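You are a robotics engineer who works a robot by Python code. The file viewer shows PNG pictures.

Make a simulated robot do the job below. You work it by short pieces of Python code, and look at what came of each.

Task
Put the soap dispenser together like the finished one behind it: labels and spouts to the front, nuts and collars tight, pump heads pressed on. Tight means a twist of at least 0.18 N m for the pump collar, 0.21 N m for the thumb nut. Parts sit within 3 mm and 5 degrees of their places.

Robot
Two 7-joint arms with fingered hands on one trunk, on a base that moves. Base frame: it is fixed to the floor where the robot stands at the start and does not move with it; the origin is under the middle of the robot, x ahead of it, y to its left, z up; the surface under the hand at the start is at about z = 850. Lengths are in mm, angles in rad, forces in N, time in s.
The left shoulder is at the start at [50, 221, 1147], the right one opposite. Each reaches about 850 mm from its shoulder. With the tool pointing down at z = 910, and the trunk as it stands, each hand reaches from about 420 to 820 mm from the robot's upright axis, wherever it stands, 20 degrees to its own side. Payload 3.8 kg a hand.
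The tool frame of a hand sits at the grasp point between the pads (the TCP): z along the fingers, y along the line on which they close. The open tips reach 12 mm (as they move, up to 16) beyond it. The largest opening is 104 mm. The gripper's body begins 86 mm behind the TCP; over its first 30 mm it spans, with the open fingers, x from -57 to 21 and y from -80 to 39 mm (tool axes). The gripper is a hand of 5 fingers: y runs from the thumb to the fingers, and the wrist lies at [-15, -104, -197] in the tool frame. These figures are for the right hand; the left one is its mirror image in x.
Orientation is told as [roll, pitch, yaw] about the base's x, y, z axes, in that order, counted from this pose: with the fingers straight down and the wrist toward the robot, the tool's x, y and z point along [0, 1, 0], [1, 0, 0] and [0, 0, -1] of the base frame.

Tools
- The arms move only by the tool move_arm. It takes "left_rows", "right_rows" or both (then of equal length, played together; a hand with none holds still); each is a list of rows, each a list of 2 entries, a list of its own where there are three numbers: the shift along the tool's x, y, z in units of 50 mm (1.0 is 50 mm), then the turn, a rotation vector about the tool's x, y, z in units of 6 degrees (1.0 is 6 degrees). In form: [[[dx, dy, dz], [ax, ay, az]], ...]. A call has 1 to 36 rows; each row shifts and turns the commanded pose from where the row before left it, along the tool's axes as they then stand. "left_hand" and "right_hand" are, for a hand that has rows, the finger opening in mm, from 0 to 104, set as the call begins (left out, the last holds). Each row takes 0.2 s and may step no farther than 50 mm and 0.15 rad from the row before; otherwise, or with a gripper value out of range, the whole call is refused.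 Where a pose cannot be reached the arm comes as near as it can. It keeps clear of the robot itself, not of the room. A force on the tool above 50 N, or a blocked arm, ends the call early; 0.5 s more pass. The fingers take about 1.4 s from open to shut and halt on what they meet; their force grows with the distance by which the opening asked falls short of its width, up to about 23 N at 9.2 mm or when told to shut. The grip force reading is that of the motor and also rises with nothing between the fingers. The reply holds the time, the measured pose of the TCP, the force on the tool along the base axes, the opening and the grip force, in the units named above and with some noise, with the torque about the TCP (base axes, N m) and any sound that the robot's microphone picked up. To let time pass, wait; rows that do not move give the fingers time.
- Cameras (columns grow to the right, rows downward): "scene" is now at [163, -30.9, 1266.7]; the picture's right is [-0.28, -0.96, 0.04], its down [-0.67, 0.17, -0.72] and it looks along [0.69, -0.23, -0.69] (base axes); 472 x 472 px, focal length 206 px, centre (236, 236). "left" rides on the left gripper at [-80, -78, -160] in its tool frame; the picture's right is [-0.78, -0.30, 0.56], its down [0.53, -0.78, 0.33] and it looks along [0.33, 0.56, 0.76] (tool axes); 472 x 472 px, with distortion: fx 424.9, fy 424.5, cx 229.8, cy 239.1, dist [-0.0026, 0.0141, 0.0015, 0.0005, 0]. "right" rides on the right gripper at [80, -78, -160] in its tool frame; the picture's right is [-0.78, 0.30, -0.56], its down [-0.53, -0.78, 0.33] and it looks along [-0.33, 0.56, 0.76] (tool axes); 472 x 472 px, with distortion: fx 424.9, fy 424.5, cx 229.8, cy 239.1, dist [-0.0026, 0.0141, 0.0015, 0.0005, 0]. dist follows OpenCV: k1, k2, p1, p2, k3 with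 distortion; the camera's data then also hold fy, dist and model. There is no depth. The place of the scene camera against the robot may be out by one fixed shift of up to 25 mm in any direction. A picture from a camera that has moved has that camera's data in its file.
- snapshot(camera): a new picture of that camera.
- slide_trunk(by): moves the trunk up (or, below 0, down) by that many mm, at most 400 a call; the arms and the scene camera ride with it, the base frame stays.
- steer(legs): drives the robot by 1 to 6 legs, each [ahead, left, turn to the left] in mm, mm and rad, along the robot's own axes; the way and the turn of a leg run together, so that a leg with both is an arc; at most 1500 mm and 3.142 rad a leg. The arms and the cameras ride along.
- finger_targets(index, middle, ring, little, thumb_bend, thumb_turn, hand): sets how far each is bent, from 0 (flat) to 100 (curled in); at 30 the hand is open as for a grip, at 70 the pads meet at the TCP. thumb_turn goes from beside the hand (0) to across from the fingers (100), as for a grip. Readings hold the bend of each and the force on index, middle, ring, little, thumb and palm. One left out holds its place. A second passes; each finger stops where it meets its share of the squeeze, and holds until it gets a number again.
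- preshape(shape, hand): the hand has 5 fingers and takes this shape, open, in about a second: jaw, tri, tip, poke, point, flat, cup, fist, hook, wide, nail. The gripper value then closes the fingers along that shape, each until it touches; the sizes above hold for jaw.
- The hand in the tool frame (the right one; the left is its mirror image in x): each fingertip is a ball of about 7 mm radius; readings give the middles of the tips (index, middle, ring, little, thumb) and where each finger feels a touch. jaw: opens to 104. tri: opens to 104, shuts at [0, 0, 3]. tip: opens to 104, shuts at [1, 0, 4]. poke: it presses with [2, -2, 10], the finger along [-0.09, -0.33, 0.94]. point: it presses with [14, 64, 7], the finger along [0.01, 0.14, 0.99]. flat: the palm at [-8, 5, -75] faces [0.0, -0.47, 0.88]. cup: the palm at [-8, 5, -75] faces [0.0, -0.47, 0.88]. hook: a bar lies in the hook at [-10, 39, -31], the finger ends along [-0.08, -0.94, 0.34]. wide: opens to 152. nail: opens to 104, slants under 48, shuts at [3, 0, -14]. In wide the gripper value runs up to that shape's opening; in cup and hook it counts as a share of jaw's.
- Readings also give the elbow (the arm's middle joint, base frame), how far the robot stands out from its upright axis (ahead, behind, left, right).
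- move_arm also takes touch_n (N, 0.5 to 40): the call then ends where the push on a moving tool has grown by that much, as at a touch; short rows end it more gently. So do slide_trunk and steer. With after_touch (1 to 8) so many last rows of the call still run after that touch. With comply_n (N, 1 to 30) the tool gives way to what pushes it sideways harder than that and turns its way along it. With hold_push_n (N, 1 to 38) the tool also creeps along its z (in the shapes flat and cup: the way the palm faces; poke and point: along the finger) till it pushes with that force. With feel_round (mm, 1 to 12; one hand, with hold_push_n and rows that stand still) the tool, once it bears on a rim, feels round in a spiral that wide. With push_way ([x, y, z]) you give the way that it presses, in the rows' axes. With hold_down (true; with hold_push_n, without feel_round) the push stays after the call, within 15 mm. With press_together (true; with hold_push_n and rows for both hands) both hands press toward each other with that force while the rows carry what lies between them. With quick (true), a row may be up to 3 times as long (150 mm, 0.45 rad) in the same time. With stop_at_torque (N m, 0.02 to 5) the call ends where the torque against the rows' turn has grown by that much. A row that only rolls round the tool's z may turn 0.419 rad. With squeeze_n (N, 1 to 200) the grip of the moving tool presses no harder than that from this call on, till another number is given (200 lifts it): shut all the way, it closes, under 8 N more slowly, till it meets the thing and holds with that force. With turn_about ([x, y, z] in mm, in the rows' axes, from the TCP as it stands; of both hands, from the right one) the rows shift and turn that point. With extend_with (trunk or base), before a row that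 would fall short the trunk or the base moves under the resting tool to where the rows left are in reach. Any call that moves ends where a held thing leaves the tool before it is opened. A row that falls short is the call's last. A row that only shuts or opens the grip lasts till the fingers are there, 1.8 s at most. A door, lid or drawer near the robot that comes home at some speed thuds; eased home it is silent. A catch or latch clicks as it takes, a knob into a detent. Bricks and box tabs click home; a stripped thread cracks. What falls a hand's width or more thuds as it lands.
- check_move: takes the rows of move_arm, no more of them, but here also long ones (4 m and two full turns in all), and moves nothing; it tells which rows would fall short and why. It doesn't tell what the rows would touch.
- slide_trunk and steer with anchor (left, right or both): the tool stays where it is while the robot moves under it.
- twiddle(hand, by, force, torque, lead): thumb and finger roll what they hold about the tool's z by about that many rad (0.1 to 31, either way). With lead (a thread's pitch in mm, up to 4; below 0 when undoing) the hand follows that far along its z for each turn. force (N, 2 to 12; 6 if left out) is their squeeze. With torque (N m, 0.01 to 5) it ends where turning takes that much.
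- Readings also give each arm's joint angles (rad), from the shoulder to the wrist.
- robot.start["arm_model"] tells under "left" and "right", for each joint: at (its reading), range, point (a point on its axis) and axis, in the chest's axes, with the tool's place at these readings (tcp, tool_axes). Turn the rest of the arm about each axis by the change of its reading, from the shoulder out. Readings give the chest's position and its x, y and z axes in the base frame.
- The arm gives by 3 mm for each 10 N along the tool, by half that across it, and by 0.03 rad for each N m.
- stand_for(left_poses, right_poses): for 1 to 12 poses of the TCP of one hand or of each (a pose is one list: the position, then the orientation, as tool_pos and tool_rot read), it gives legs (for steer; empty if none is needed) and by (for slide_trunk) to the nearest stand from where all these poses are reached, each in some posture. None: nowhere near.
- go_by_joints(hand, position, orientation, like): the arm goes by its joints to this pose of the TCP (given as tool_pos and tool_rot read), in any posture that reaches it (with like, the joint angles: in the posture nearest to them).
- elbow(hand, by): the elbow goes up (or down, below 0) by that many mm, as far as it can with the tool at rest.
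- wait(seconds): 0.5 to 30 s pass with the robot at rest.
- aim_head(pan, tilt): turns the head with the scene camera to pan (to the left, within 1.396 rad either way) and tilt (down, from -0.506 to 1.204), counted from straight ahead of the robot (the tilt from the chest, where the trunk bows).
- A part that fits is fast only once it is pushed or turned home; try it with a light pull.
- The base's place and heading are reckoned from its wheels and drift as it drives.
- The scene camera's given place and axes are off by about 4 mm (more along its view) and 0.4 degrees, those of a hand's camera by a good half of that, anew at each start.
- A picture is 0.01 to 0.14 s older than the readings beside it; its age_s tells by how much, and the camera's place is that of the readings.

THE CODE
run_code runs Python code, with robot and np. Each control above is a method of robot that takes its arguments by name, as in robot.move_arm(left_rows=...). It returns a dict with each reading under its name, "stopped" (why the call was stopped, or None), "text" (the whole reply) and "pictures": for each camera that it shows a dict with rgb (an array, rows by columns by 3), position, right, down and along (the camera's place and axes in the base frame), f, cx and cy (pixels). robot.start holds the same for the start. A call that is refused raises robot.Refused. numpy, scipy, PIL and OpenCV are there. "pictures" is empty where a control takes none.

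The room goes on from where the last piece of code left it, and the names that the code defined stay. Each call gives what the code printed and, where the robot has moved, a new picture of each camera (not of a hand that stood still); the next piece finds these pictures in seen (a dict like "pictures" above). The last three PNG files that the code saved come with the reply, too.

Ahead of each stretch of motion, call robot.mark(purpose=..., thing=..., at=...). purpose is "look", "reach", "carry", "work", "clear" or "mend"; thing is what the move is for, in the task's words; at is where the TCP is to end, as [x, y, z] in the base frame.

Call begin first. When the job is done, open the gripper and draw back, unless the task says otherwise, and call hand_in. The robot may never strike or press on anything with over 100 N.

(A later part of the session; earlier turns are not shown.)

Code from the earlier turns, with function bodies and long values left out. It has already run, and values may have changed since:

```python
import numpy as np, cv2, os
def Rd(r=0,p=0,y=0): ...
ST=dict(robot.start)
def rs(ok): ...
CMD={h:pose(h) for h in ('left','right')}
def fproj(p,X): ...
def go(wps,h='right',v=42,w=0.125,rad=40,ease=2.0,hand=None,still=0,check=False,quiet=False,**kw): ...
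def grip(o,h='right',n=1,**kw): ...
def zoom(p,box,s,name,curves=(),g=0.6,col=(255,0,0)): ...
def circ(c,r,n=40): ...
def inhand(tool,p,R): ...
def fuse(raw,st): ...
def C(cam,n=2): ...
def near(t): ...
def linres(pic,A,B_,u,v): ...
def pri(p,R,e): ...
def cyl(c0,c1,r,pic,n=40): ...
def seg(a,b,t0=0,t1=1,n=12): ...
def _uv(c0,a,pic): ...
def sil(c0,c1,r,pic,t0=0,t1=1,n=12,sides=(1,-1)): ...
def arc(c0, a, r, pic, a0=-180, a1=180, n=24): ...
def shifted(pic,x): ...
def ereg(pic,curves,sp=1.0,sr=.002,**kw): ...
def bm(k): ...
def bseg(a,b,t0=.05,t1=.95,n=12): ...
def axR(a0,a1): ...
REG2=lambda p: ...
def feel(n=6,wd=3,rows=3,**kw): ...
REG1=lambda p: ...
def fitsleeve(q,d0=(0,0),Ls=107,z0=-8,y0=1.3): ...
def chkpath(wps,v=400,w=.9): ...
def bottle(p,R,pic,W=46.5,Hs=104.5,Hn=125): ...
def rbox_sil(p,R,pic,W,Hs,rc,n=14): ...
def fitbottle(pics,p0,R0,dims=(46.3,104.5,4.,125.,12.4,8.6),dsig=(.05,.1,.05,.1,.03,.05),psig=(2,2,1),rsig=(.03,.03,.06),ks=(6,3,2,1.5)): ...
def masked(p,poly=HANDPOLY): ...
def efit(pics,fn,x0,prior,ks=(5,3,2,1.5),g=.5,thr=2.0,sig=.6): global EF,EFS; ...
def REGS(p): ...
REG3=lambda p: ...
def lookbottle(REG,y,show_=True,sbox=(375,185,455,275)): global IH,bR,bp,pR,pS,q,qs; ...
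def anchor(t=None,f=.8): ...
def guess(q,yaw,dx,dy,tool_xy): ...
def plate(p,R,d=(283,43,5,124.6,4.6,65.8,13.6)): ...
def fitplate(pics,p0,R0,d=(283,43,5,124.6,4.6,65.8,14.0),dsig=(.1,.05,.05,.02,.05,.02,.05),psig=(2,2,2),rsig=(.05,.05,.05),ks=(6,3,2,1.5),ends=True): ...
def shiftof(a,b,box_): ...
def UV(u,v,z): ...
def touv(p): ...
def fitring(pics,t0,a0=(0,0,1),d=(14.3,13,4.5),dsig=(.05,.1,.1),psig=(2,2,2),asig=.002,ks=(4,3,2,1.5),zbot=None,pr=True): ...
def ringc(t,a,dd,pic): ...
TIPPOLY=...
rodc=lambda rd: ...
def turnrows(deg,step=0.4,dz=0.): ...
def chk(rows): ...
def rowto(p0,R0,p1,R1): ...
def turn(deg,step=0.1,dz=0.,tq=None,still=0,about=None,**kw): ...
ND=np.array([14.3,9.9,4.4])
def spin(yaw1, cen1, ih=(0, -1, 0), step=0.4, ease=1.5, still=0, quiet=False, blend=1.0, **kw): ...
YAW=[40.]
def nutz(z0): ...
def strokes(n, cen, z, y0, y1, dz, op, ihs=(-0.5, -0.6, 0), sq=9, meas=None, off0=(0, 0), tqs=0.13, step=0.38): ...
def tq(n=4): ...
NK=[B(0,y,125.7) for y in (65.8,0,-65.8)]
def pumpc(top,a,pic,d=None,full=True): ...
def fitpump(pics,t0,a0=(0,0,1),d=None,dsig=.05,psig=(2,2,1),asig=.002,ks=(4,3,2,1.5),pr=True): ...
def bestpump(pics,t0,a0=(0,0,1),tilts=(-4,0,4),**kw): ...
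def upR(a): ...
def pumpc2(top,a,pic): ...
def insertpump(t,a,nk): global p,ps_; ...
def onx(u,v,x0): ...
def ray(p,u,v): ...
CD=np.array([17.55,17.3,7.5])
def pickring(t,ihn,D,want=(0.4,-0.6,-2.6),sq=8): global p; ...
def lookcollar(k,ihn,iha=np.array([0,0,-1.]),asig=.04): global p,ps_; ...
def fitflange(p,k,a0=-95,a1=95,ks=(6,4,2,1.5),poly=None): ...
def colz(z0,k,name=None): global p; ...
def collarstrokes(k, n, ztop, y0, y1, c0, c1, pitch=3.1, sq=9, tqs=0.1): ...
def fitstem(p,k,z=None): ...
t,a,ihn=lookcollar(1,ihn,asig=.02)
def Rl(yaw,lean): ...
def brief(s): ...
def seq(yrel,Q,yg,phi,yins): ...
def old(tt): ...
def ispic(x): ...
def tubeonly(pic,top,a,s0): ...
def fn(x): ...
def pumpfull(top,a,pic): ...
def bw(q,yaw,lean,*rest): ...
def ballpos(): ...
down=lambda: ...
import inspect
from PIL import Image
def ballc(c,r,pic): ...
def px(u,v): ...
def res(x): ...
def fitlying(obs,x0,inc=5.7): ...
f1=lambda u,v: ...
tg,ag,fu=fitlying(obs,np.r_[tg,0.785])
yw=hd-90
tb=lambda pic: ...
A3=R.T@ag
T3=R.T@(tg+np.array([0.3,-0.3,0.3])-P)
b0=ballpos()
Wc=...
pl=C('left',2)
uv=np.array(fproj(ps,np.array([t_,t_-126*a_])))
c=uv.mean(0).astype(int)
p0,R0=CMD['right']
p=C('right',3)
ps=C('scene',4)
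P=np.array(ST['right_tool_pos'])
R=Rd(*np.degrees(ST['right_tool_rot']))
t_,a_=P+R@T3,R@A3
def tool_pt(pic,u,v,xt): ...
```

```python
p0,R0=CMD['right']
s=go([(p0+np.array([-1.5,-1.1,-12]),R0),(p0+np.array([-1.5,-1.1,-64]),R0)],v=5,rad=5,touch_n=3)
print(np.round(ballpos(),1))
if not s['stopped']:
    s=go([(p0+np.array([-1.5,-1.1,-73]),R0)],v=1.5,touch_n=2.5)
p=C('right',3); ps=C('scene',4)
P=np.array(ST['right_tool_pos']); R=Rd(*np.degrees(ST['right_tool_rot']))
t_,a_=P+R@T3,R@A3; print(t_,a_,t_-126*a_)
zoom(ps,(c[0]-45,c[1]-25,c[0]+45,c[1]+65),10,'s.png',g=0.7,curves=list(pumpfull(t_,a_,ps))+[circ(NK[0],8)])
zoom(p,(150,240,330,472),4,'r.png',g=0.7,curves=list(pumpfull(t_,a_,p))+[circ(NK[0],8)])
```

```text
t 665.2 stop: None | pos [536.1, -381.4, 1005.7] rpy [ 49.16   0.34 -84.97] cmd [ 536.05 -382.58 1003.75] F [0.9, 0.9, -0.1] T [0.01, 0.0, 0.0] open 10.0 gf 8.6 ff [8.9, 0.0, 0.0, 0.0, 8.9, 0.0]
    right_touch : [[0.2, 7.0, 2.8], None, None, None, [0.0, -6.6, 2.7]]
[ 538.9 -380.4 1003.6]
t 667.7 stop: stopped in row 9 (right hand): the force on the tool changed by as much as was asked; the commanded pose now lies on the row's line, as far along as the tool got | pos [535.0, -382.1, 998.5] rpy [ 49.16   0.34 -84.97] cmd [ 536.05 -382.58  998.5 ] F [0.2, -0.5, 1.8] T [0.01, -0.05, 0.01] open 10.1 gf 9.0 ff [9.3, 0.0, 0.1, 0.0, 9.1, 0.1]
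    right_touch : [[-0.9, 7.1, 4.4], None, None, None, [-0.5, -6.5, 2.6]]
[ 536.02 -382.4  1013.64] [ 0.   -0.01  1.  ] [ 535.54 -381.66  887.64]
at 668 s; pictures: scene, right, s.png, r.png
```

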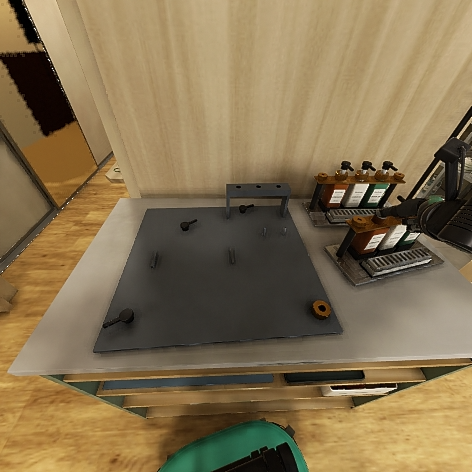

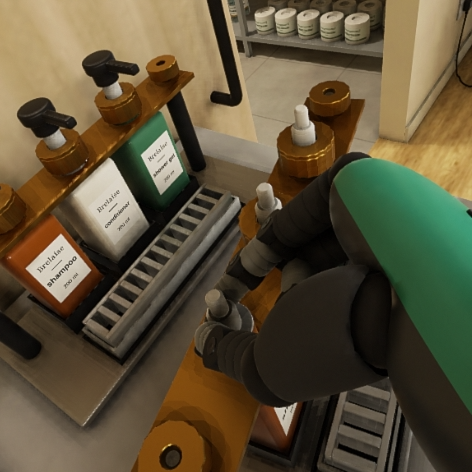

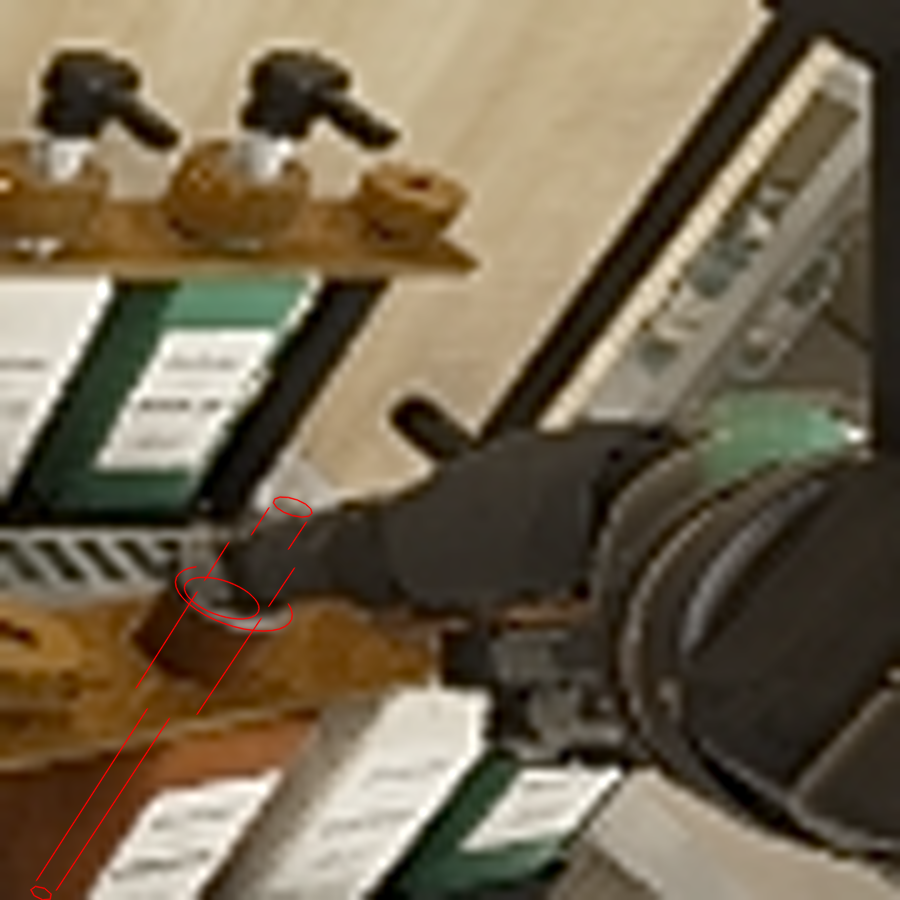

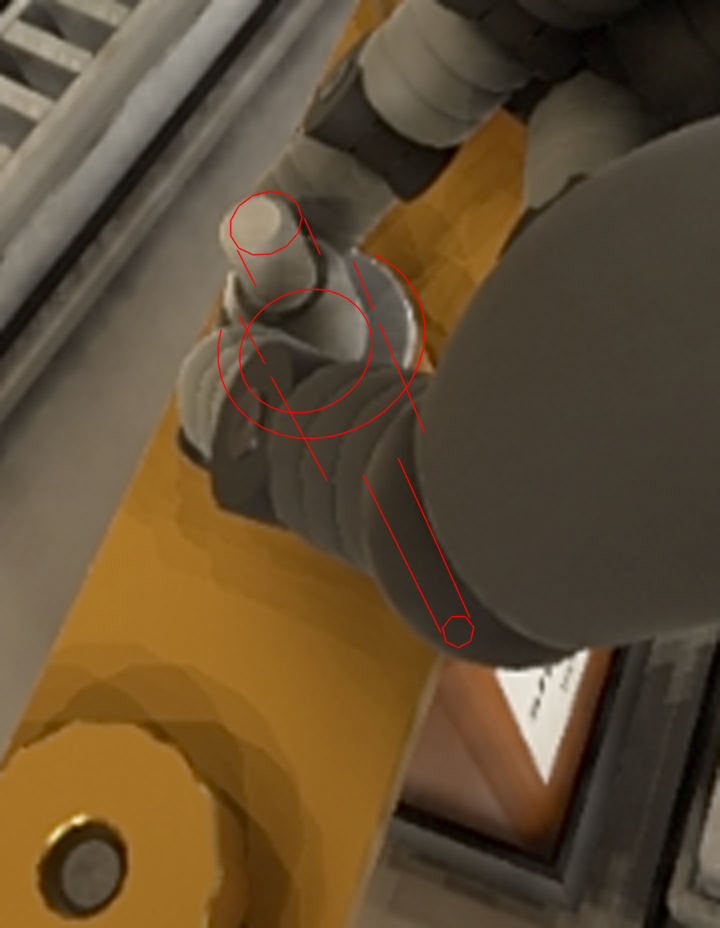

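```python
import dis,io,contextlib
def src(f):
    try: return inspect.getsource(f)
    except Exception as e:
        out=[];line=None
        for i in dis.get_instructions(f):
            if i.opname in('RESUME','PUSH_NULL','PRECALL','POP_TOP','CACHE','COPY','EXTENDED_ARG'): continue
            ln=i.positions.lineno if hasattr(i,'positions') and i.positions else None
            if ln!=line: out.append('\n'); line=ln
            a=i.argrepr.replace('NULL + ','').replace(' + NULL','').replace('NULL|self + ','').replace(' + NULL|self','')
            op=i.opname
            if op.startswith('LOAD_') : out.append(a+' ')
            elif op.startswith('STORE_'): out.append('=>'+a+' ')
            elif op.startswith('BINARY_OP') or op.startswith('COMPARE'): out.append(a+' ')
            else: out.append(op.replace('BUILD_','B').replace('BINARY_','')[:8].lower()+(':'+a if a and len(a)<40 else '')+' ')
        return ''.join(out)
for f in (pickring,lookcollar,collarstrokes,spin,fitstem): print('##',f.__name__,src(f))
print(CD,ND,YAW, 'ihn' in globals() and ihn)
```

```text
## pickring def pickring(t,ihn,D,want=(0.4,-0.6,-2.6),sq=8):
    global p
    c,Rc=CMD['right']; d=ihn-np.array(want)
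    r=go([(c+Rc@np.r_[d[:2],5],Rc,3),(c+Rc@d,Rc)],v=9)
    p=C('right',3)
    t,a,dd=fitring([masked(p,TIPPOLY)],t,d=D,psig=(3,3,.7),ks=(6,4,2,1.5))
    ihn=inhand(p['tool'],t,np.eye(3))[0]; print('before shutting',ihn)
    d=ihn-np.array(want); d=np.where(abs(d)>0.8,d,0); assert np.abs(d).max()<4
    c,Rc=CMD['right']
    r=go([(c+Rc@d+[0,0,-.01],Rc)],v=4,hand=0,still=4,squeeze_n=sq)
    if min(r['right_finger forces'][0],r['right_finger forces'][4])<sq*0.55: r=grip(0,n=2)
    p=C('right',4)
    t,a,dd=fitring([masked(p,COLPOLY)],t,d=D,psig=(3,3,.7),ks=(5,3,2,1.5))
    ihn=inhand(p['tool'],t,np.eye(3))[0]; print('held',ihn); return t,a,ihn

## lookcollar def lookcollar(k,ihn,iha=np.array([0,0,-1.]),asig=.04):
    global p,ps_
    p=C('right',6); ps_=C('scene',4); tp,tR=p['tool']
    t,a,dd=fitring([masked(p,COLPOLY)],tp+tR@ihn,tR@iha,d=CD,psig=(2,2,.5),asig=asig,ks=(4,3,2,1.5))
    top=NK[k]+[0,0,26.6]
    zoom(p,(110,230,300,410),5,'/tmp/z.png',curves=ringc(t,a,CD,p)+[circ(top,3.95),circ(top-[0,0,12],7.07),circ(NK[k]+[0,0,1],12.5),circ(NK[k]-[0,0,16],13.8)])
    uv=fproj(ps_,top[None])[0].astype(int); x0=min(uv[0]-40,472-80)
    zoom(ps_,(x0,uv[1]-35,x0+80,uv[1]+35),11,'/tmp/z2.png',curves=ringc(t,a,CD,ps_)+[circ(top,3.95),circ(NK[k]+[0,0,1],12.5)])
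    ih_=inhand(p['tool'],t,np.eye(3))[0]; print('  in tool',ih_,'axis',np.degrees(tR.T@a)[:2],'neck',NK[k]); return t,a,ih_

## collarstrokes def collarstrokes(k,n,ztop,y0,y1,c0,c1,pitch=3.1,sq=9,tqs=0.10):
    # open hand stands at yaw y0 round the collar whose top is at ztop; c0,c1: commanded centres at y0 and y1
    ih_=(0.3,-0.3,0)
    for i in range(n):
        r=grip(0,n=1,squeeze_n=sq)
        dz=pitch*(y0-y1)/360; z=CMD['right'][0][2]-dz
        r=spin(y1,np.r_[c1,z],ih=ih_,step=0.36,blend=1,stop_at_torque=tqs)
        if r['stopped']: return r,ztop-dz
        ztop-=dz
        r=grip(46,n=1)
        r=spin(y0,np.r_[c0,ztop-3.6],ih=ih_,step=0.41,ease=1,quiet=True)
        t=colz(ztop,k); ztop=0.5*(ztop+t[2])
        e=inhand(p['tool'],t,np.eye(3))[0]
        if abs(e[0]-0.3)>2.2: print('off centre'); return r,ztop
    return r,ztop

## spin def spin(yaw1,cen1,ih=(0,-1,0),step=0.4,ease=1.5,still=0,quiet=False,blend=1.0,**kw):
    # roll about the vertical through the point ih of the tool; that point goes to cen1 (commanded frame)
    p0,R0=CMD['right']; ih=np.array(ih,float); y0=np.degrees(np.arctan2(R0[1,1],R0[0,1]))
    y0=YAW[0]+((y0-YAW[0]+180)%360-180); D=np.radians(yaw1-y0); T=abs(D)/step
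    N=max(1,int(np.ceil(T+(ease if T>1 else 0)))); k=np.arange(N)+.5
    vel=np.minimum(1,np.minimum(k,N-k)/max(ease,1e-6)) if N>2 else np.ones(N); cs=np.cumsum(vel)/vel.sum()
    c0=p0+R0@ih; cen1=np.array(cen1,float); ps=[]
    for s in cs:
        R=R0@Rot.from_euler('z',-D*s).as_matrix(); sb=min(1,s/blend)
        cc=np.r_[c0[:2]+(cen1[:2]-c0[:2])*sb,c0[2]+(cen1[2]-c0[2])*s]; ps.append((cc-R@ih,R))
    rows=torows(p0,R0,ps)
    for q in rows: q[1]=[0,0,float(q[1][2])]
    rows+=[ZERO]*still
    if 'hand' in kw: kw['right_hand']=kw.pop('hand')
    r=upd(robot.move_arm(right_rows=rows,**kw)); pm,Rm_=pose('right')
    CMD['right']=(pm,Rm_) if (r['stopped'] or 'comply_n' in kw) else ps[-1]
    ym=np.degrees(np.arctan2(Rm_[1,1],Rm_[0,1])); mid=(y0+yaw1)/2; YAW[0]=mid+((ym-mid+180)%360-180)
    if not quiet: show(r); print('    centre seen by arm',np.round(pm+Rm_@ih,1),'yaw',round(YAW[0],1))
    return r

## fitstem def fitstem(p,k,z=None):
    z=NK[k][2]+26.4 if z is None else z; best=None; QUIET[0]=True
    def fn(x):
        top=np.r_[x[:2],z]; return [(0,arc(top,[0,0,1],3.95,p,n=16))]+[(0,c_) for c_ in sil(top,top-[0,0,5],3.95,p,0,1,5)]
    for dx in (-1.5,0,1.5):
        for dy in (-1.5,0,1.5):
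            x=efit([p],fn,NK[k][:2]+[dx,dy],lambda x:(x-NK[k][:2])/3,ks=(3,2,1.5))
            if best is None or ESC>best[0]: best=(ESC,x)
    QUIET[0]=False; print('  stem',best[1].round(1),'score %.0f'%best[0]); return np.r_[best[1],z]

[17.55 17.3   7.5 ] [14.3  9.9  4.4] [np.float64(-84.11020432520485)] [ 0.45 -1.88 -3.1 ]
at 668 s; pictures: none, as the robot has not moved
```

```python
for f in (go,grip,colz,fitflange,turn,tq,inhand,bw,Rl,efit,masked,sil,arc): print(src(f))
b0=ballpos()
for yk in (0,30,50,70):
    W=[bw(b0+[0,0,45],-85,45),(np.array([470,-270,1040.]),Rd(15,0,(yk-85)/2)),(np.array([412,-182,940.]),Rd(0,0,yk)),(np.array([410.1,-178.6,873.5]),Rd(0,0,yk)),
       (np.array([415,-190,960.]),Rd(0,0,yk)),(np.array([480,-290,1062.]),Rd(0,0,(yk+135)/2)),(NK[0]+[0,0,50],Rd(0,0,135))]
    print(yk,chkpath(W))
```

```text
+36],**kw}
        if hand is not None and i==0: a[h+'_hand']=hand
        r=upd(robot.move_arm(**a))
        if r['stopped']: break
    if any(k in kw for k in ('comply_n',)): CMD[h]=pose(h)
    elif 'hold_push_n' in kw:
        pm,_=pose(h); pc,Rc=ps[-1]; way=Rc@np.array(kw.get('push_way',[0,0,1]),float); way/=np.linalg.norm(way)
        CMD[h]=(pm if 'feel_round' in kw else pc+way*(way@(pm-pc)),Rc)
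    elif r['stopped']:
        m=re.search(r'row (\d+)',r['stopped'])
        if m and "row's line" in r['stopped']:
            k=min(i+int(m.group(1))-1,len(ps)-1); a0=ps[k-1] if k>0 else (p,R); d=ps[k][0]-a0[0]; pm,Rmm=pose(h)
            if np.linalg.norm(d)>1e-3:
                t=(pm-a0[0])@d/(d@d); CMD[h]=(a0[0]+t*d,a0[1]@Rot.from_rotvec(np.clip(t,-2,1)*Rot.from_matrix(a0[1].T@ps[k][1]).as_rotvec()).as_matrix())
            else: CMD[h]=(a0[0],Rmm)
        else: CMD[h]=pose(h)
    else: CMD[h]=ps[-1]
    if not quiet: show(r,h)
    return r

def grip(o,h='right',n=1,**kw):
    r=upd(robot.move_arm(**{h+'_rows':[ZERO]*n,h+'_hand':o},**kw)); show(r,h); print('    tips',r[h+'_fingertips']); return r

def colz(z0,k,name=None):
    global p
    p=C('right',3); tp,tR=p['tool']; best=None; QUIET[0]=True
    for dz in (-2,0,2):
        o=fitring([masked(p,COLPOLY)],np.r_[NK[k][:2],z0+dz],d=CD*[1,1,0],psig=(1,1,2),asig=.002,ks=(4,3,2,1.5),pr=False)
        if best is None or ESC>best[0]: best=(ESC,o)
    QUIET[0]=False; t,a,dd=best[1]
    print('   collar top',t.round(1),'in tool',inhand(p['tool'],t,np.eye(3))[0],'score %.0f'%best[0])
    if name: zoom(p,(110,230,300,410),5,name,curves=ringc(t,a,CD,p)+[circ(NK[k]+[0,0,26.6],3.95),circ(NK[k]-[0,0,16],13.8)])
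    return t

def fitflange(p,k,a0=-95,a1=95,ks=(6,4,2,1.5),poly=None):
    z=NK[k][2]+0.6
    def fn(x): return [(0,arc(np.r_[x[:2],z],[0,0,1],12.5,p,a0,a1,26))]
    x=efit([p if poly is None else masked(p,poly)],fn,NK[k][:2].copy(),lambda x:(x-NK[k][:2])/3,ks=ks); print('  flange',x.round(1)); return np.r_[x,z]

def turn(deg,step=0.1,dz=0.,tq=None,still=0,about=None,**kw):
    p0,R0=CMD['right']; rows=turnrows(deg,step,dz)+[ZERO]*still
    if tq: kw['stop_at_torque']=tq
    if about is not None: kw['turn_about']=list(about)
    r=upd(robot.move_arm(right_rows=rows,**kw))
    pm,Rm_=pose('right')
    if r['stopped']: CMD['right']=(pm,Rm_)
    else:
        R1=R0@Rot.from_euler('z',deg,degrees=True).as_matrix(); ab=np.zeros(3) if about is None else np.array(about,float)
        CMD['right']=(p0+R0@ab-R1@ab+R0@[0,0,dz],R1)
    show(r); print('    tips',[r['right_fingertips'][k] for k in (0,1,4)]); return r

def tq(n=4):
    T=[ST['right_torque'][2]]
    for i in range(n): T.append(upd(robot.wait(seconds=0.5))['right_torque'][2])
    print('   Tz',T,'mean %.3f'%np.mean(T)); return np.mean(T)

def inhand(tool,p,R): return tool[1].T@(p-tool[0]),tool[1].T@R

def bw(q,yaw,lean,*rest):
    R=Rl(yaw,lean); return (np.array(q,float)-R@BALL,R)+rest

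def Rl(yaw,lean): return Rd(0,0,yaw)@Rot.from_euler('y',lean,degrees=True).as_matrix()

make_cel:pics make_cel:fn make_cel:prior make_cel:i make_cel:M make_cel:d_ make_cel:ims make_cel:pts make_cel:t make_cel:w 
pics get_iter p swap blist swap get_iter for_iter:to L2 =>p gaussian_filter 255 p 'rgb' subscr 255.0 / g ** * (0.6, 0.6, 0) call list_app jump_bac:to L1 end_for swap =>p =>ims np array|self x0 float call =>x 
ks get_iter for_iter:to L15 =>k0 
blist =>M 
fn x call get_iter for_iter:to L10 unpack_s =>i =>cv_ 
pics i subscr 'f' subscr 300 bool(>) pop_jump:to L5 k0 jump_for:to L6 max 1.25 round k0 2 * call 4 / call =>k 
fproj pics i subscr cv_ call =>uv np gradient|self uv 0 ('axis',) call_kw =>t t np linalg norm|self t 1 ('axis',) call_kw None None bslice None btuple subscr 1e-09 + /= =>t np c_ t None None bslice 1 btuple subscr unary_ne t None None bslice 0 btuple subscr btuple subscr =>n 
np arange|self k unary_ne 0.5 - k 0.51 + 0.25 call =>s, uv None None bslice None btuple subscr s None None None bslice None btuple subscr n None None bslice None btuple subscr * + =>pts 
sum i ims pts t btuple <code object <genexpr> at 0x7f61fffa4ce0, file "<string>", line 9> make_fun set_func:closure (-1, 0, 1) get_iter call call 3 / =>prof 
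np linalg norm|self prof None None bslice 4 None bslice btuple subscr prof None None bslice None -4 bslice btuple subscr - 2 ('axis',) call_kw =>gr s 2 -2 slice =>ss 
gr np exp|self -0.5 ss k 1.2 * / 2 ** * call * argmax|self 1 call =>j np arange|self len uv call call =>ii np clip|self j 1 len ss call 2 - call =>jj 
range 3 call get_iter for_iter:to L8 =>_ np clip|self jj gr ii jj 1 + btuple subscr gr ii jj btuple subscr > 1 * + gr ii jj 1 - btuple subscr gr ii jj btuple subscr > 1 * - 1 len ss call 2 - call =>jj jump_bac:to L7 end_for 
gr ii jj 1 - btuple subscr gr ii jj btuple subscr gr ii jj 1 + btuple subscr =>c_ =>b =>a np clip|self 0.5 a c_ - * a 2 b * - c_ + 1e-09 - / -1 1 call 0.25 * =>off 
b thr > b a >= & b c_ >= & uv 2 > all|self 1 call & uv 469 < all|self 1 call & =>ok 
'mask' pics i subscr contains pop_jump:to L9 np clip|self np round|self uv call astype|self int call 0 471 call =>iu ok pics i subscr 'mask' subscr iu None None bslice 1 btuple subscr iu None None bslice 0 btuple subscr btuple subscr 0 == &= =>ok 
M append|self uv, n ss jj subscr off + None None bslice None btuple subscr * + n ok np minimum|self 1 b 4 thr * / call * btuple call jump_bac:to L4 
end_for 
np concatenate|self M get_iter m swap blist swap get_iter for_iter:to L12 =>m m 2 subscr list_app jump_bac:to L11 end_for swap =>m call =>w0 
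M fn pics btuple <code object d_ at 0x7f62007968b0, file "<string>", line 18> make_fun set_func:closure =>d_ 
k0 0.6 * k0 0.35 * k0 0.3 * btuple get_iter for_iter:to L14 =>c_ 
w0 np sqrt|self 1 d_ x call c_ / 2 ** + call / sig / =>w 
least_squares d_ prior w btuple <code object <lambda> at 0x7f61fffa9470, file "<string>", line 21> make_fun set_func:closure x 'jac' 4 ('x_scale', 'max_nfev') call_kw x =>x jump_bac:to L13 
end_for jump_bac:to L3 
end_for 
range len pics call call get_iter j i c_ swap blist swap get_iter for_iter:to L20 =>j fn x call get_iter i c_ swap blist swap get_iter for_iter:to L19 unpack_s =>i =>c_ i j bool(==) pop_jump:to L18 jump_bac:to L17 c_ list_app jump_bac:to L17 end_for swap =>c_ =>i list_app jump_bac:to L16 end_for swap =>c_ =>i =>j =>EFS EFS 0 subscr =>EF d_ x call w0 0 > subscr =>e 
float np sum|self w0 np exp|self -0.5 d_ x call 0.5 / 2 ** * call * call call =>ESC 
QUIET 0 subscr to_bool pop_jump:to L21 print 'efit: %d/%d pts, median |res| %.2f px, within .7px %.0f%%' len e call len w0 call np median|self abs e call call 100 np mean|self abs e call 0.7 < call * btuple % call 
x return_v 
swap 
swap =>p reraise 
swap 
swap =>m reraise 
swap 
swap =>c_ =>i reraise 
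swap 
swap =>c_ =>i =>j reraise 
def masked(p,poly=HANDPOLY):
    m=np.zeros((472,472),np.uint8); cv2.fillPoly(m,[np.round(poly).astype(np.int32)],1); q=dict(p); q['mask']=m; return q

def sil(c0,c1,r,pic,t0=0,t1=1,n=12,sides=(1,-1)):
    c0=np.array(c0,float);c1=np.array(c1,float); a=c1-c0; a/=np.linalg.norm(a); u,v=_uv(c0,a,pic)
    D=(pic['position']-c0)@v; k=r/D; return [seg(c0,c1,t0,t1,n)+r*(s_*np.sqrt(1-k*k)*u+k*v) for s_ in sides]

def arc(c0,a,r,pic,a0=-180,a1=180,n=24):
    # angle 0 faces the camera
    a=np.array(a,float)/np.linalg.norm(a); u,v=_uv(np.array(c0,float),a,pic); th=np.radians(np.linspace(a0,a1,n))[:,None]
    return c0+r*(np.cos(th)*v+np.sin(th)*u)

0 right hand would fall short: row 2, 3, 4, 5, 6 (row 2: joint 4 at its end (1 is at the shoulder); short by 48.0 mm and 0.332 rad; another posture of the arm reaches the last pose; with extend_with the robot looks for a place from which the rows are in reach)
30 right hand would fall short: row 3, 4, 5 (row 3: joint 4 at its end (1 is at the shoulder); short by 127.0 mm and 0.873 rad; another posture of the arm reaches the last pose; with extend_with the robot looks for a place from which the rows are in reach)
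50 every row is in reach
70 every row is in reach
at 668 s; pictures: scene
```

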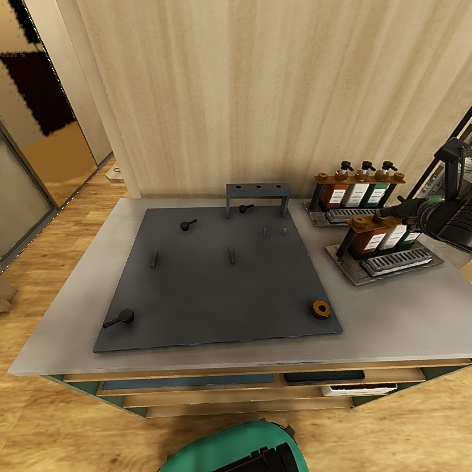

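```python
b0=ballpos()
robot.mark(purpose='clear',thing='pump',at=[float(v) for v in b0+[0,0,45]])
s=grip(30,n=1)
W=[bw(b0+[-3,2,48],-84,45),(np.array([490,-290,1045.]),Rd(12,0,-5)),(np.array([416,-188,950.]),Rd(0,0,66)),(np.array([410.1,-178.6,895.5]),Rd(0,0,70))]
print(chkpath(W))
robot.mark(purpose='reach',thing='pump collar',at=[410,-179,874])
s=go(W,v=32,w=0.14,rad=35,hand=48)
p=C('right',4)
t,a,dd=fitring([masked(p,TIPPOLY)],np.array([410.1,-178.6,876.5]),d=CD,psig=(4,4,.7),ks=(8,5,3,2,1.5))
ihn=inhand(p['tool'],t,np.eye(3))[0]; print(t,ihn)
zoom(p,(100,230,300,430),4,'r.png',curves=ringc(t,a,CD,p))
```

```text
t 669.4 stop: None | pos [535.4, -382.2, 998.4] rpy [ 49.16   0.34 -84.97] cmd [ 536.05 -382.58  998.5 ] F [0.6, -0.7, 0.1] T [0.02, 0.06, -0.05] open 32.2 gf 0.1 ff [0.0, 0.0, 0.0, 0.0, 0.0, 0.0]
    left_mean force : [0.03, -0.12, 0.24]
    right_mean force : [0.15, 0.02, 0.49]
    tips [[0.4, 23.2, 3.8], [-8.4, -4.0, -47.5], [-24.6, -7.0, -56.8], [-36.2, -9.0, -63.6], [0.1, -23.4, 3.0]]
every row is in reach
t 674.8 stop: None | pos [409.4, -177.5, 894.2] rpy [ 0.06  0.34 70.02] cmd [ 410.1 -178.6  895.5] F [-0.3, -0.3, 0.4] T [-0.02, 0.01, 0.0] open 48.1 gf 0.1 ff [0.0, 0.1, 0.0, 0.0, 0.0, 0.1]
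efit: 59/72 pts, median |res| 0.25 px, within .7px 90%
  ring top [409.4, -179.1, 876.8] axis deg [-0.0, -0.0] dims [17.56, 17.28, 7.59]
[ 409.42 -179.08  876.84] [-0.51 -1.34 18.04]
at 675 s; pictures: scene, right, r.png
```

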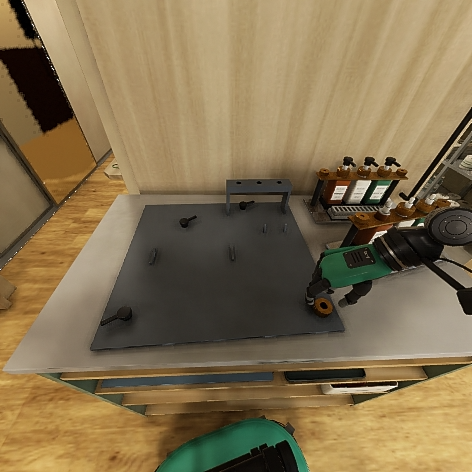

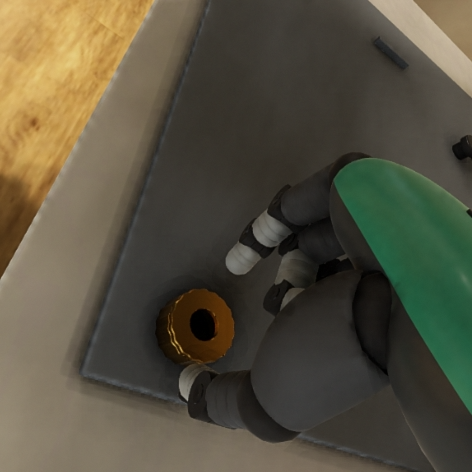

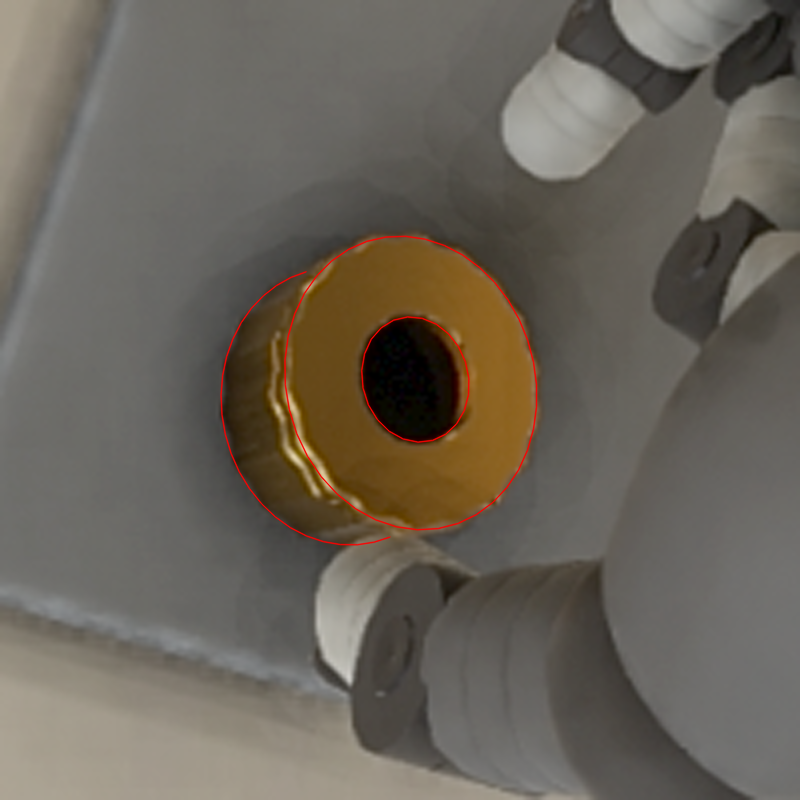

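```python
t,a,ihn=pickring(t,ihn,CD,want=(0.3,-0.3,-3),sq=9)
zoom(p,(100,230,300,430),4,'r.png',curves=ringc(t,a,CD,p))
```

```text
t 676.2 stop: None | pos [409.1, -179.8, 872.6] rpy [ 0.06  0.34 69.9 ] cmd [ 410.51 -179.86  874.46] F [0.1, 0.0, 1.1] T [0.01, 0.03, -0.02] open 48.1 gf 0.1 ff [0.0, 0.1, 0.0, 0.1, 0.0, 0.0]
efit: 62/72 pts, median |res| 0.44 px, within .7px 74%
  ring top [409.1, -180.3, 876.0] axis deg [0.0, -0.0] dims [17.52, 17.28, 7.5]
before shutting [ 0.14 -0.03 -2.69]
t 678.6 stop: None | pos [409.1, -179.8, 872.6] rpy [ 0.06  0.34 69.9 ] cmd [ 410.51 -179.86  874.45] F [0.3, 0.1, 0.2] T [-0.01, -0.01, -0.03] open 31.4 gf 9.1 ff [7.5, 0.0, 0.1, 0.0, 7.7, 0.1]
    left_mean force : [-0.08, -0.06, -0.05]
    right_mean force : [-0.04, 0.01, -0.06]
    right_touch : [[-1.1, 17.1, 3.9], None, None, None, [0.7, -18.4, 4.1]]
efit: 42/72 pts, median |res| 0.27 px, within .7px 79%
  ring top [410.2, -181.2, 876.1] axis deg [-0.0, -0.0] dims [17.55, 17.29, 7.55]
held [-1.17 -0.47 -2.84]
at 679 s; pictures: scene, right, r.png
```

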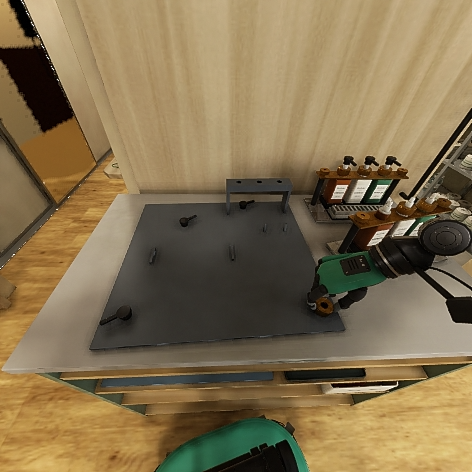

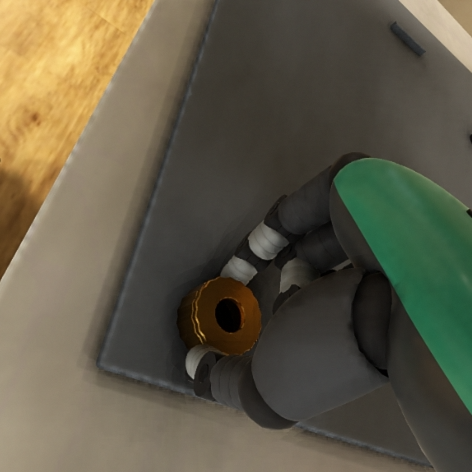

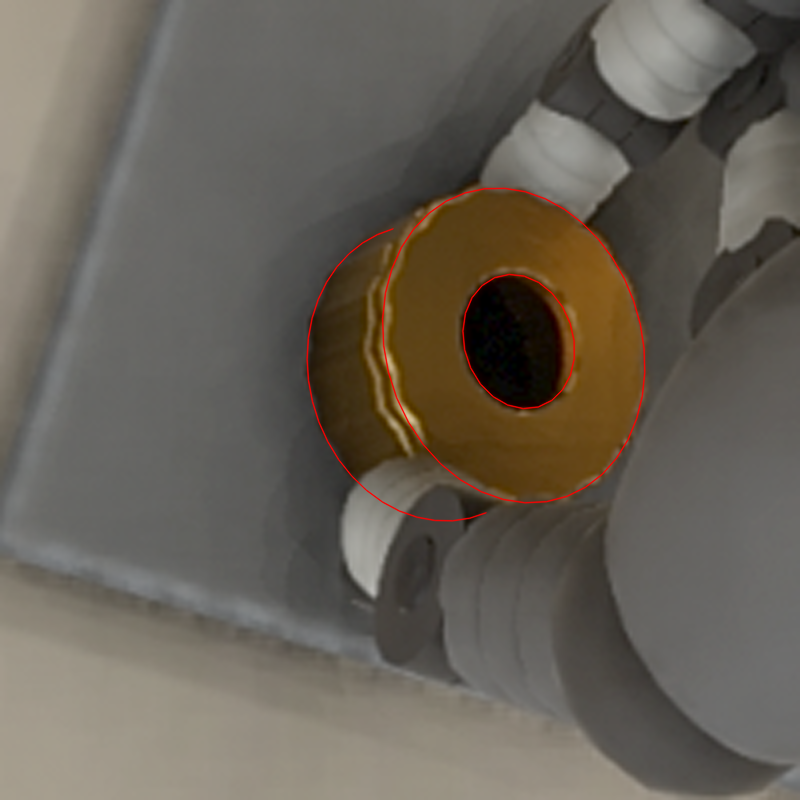

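```python
c_,Rc=CMD['right']
R135=Rd(0,0,135)
hov=NK[0]+[0,0,50.3]-R135@ihn
W=[(c_+[2,-3,70],Rc),(np.array([455,-255,1052.]),Rd(0,0,100)),(hov+[-5,6,22],Rd(0,0,133)),(hov,R135)]
print(chkpath(W))
robot.mark(purpose='carry',thing='pump collar',at=[float(v) for v in hov-[0,0,36]])
s=go(W,v=30,w=0.125,rad=30)
t,a,ihn=lookcollar(0,ihn)
fl=fitflange(p,0)
import shutil
Image.open('/tmp/z.png').save('r.png'); Image.open('/tmp/z2.png').save('s.png')
```

```text
every row is in reach
t 682.1 stop: None | pos [534.4, -379.8, 1033.4] rpy [  0.17   0.06 134.93] cmd [ 536.36 -381.33 1034.16] F [-0.1, -0.3, -0.3] T [-0.03, -0.02, 0.03] open 32.2 gf 9.0 ff [7.8, 0.0, 0.1, 0.1, 7.9, 0.0]
    right_touch : [[-0.6, 18.0, 4.1], None, None, None, [0.7, -17.6, 2.8]]
efit: 39/72 pts, median |res| 0.48 px, within .7px 69%
  ring top [536.7, -378.8, 1036.2] axis deg [1.5, 1.8] dims [17.55, 17.31, 7.54]
  in tool [-2.03 -0.21 -2.98] axis [-2.18  0.2 ] neck [ 537.52 -380.84  986.69]
efit: 26/26 pts, median |res| 0.12 px, within .7px 100%
  flange [ 536.7 -381.8]
at 682 s; pictures: scene, right, z2.png, r.png, s.png
```

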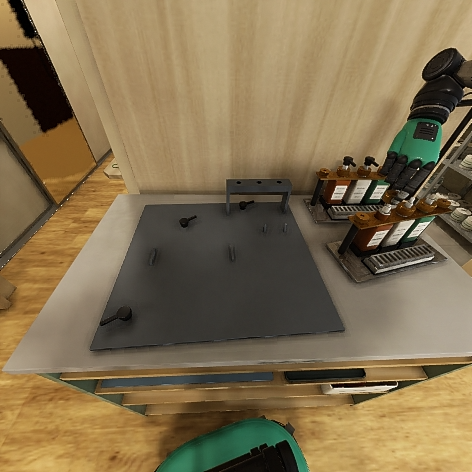

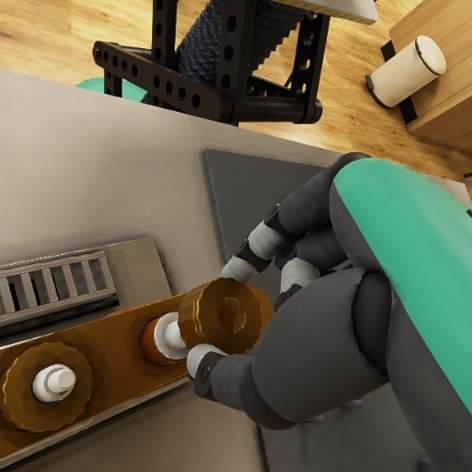

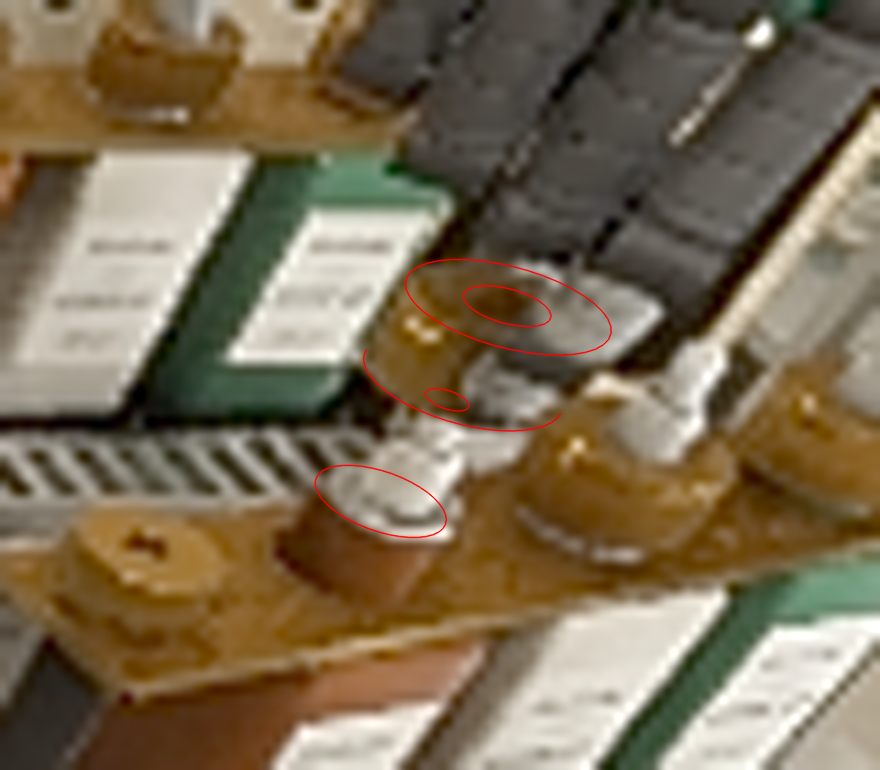

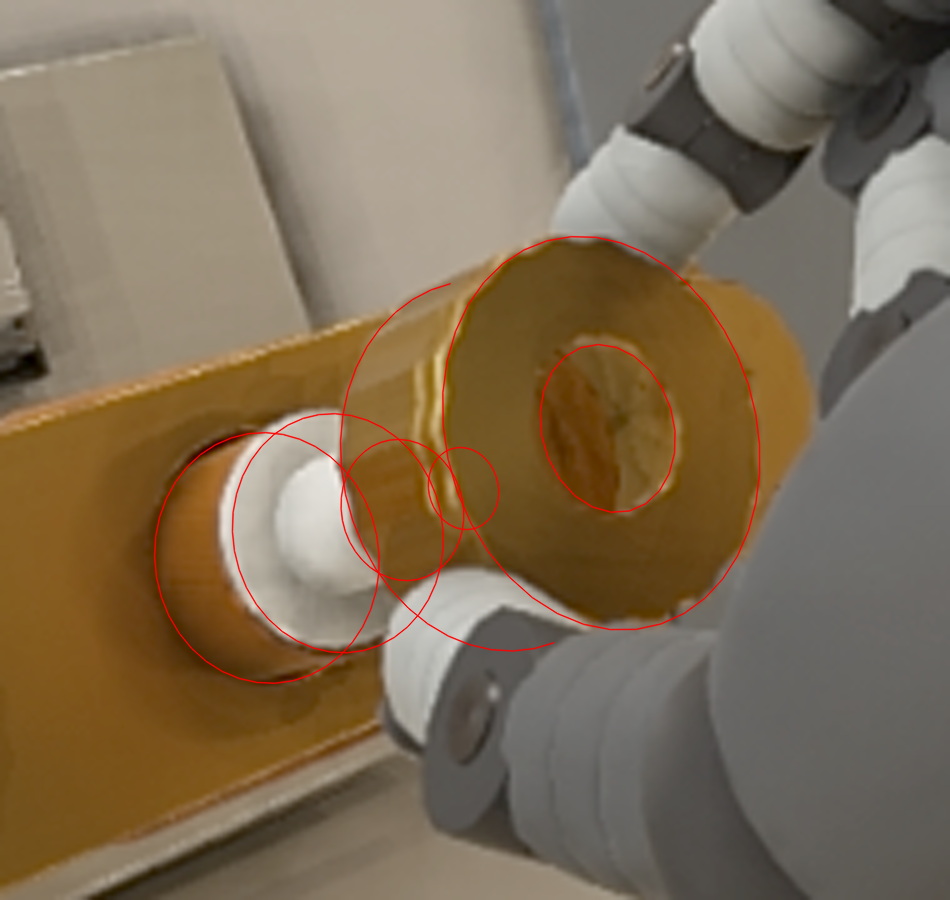

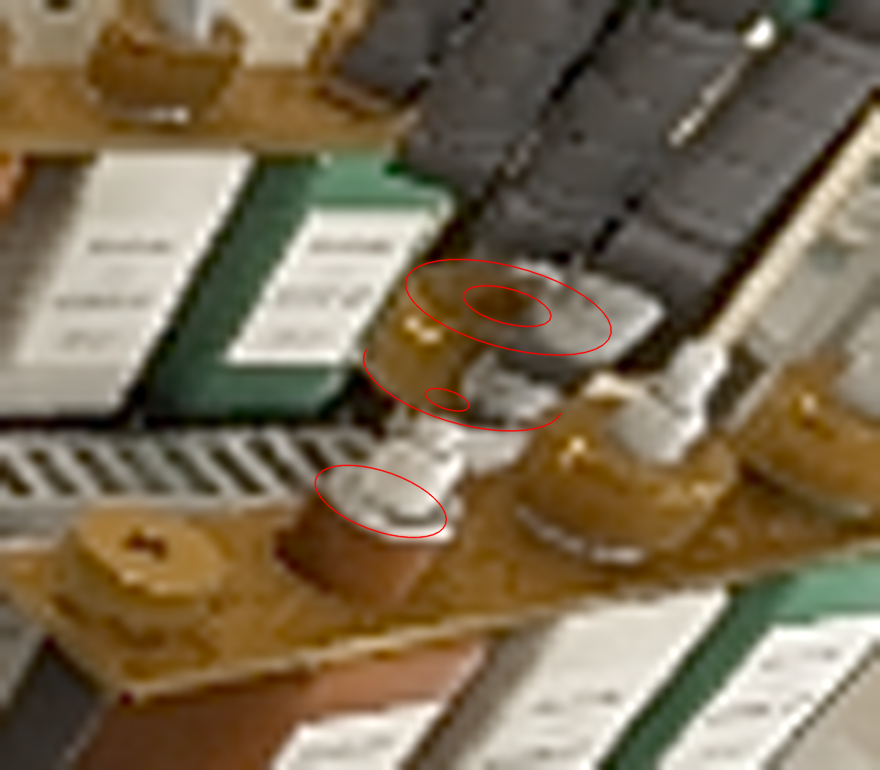

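```python
c_,Rc=CMD['right']
d=np.array([0.2,-2.0,0])
s=go([(c_+d+[0,0,-6],Rc,4),(c_+d+[0,0,1010-t[2]],Rc)],v=5,touch_n=2.5)
t,a,ihn=lookcollar(0,ihn)
st=fitstem(p,0)
print('offset stem - collar',st[:2]-t[:2])
```

```text
t 684.1 stop: None | pos [535.4, -383.2, 1007.9] rpy [  0.23   0.17 134.93] cmd [ 536.56 -383.33 1007.94] F [0.4, -0.7, -0.1] T [0.02, 0.02, 0.03] open 32.2 gf 9.0 ff [7.8, 0.0, 0.1, 0.0, 7.8, 0.0]
    right_touch : [[-1.1, 18.5, 5.1], None, None, None, [-0.6, -16.9, 3.3]]
efit: 41/72 pts, median |res| 0.23 px, within .7px 85%
  ring top [537.3, -382.8, 1011.0] axis deg [2.1, 0.0] dims [17.54, 17.31, 7.55]
  in tool [-1.8  -0.51 -2.95] axis [-1.25 -1.61] neck [ 537.52 -380.84  986.69]
  stem [ 536.4 -382.3] score 16
offset stem - collar [-0.91  0.54]
at 684 s; pictures: scene, right, z.png, z2.png
```

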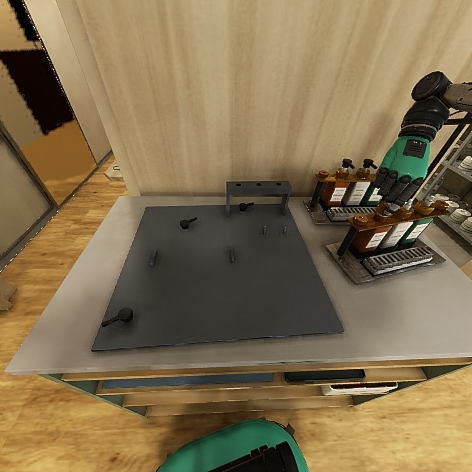

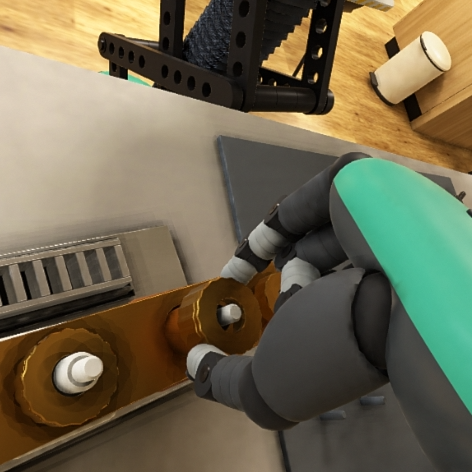

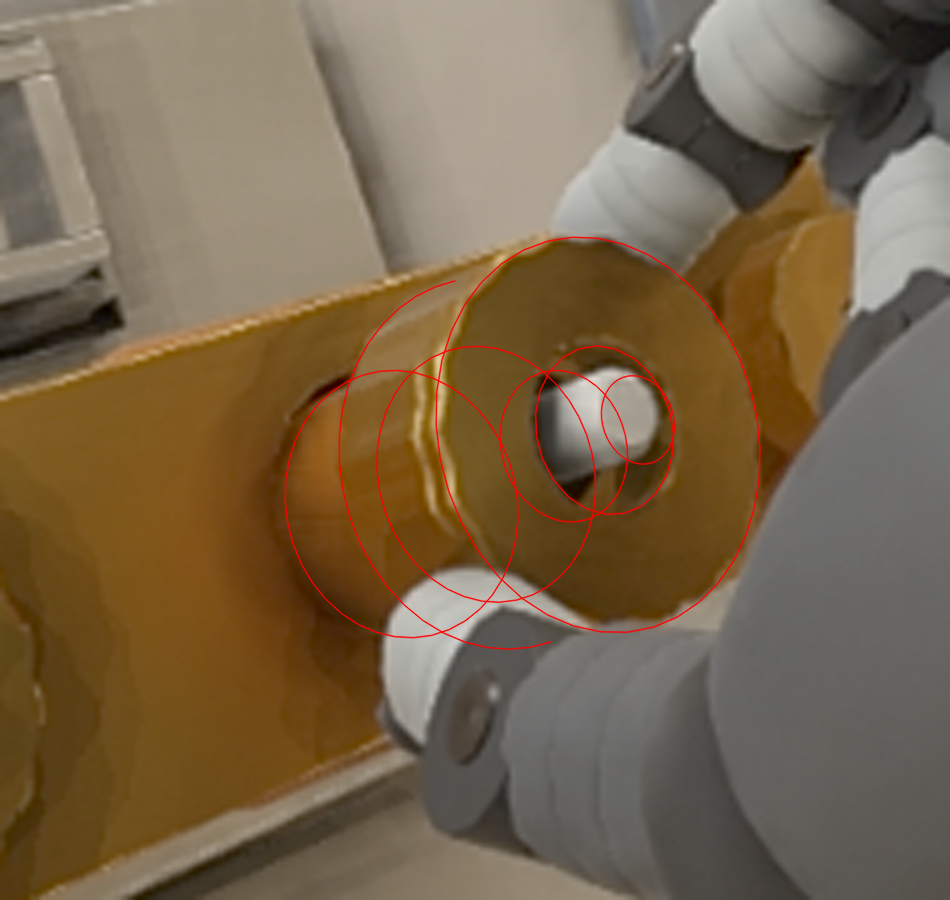

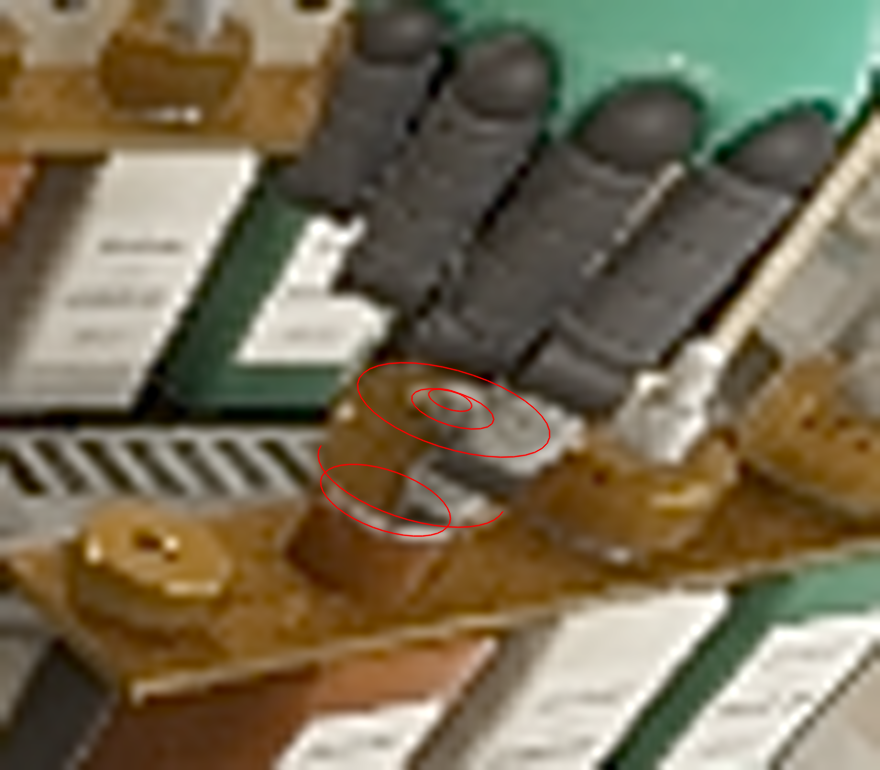

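```python
c_,Rc=CMD['right']
d=np.array([-0.4,0.6,0])
s=go([(c_+d+[0,0,-2],Rc,1),(c_+d+[0,0,-13],Rc)],v=1.8,touch_n=2.8)
t,a,ihn=lookcollar(0,ihn)
st=fitstem(p,0)
print('offset stem - collar',st[:2]-t[:2])
```

```text
t 686.5 stop: stopped in row 10 (right hand): the force on the tool changed by as much as was asked; the commanded pose now lies on the row's line, as far along as the tool got | pos [535.7, -381.6, 997.9] rpy [  0.23   0.17 134.93] cmd [ 536.16 -382.73  997.9 ] F [-0.5, 0.2, 0.1] T [0.0, -0.01, -0.01] open 32.2 gf 9.8 ff [7.8, 0.1, 0.0, 0.0, 8.0, 0.1]
    right_touch : [[-1.6, 16.0, 3.0], None, None, None, [-0.1, -18.2, 3.4]]
efit: 38/72 pts, median |res| 0.53 px, within .7px 71%
  ring top [537.8, -381.1, 1000.8] axis deg [1.9, -0.3] dims [17.54, 17.31, 7.56]
  in tool [-1.76 -0.56 -2.9 ] axis [-0.97 -1.7 ] neck [ 537.52 -380.84  986.69]
  stem [ 537.  -380.1] score 17
offset stem - collar [-0.76  0.98]
at 687 s; pictures: scene, right, z.png, z2.png
```

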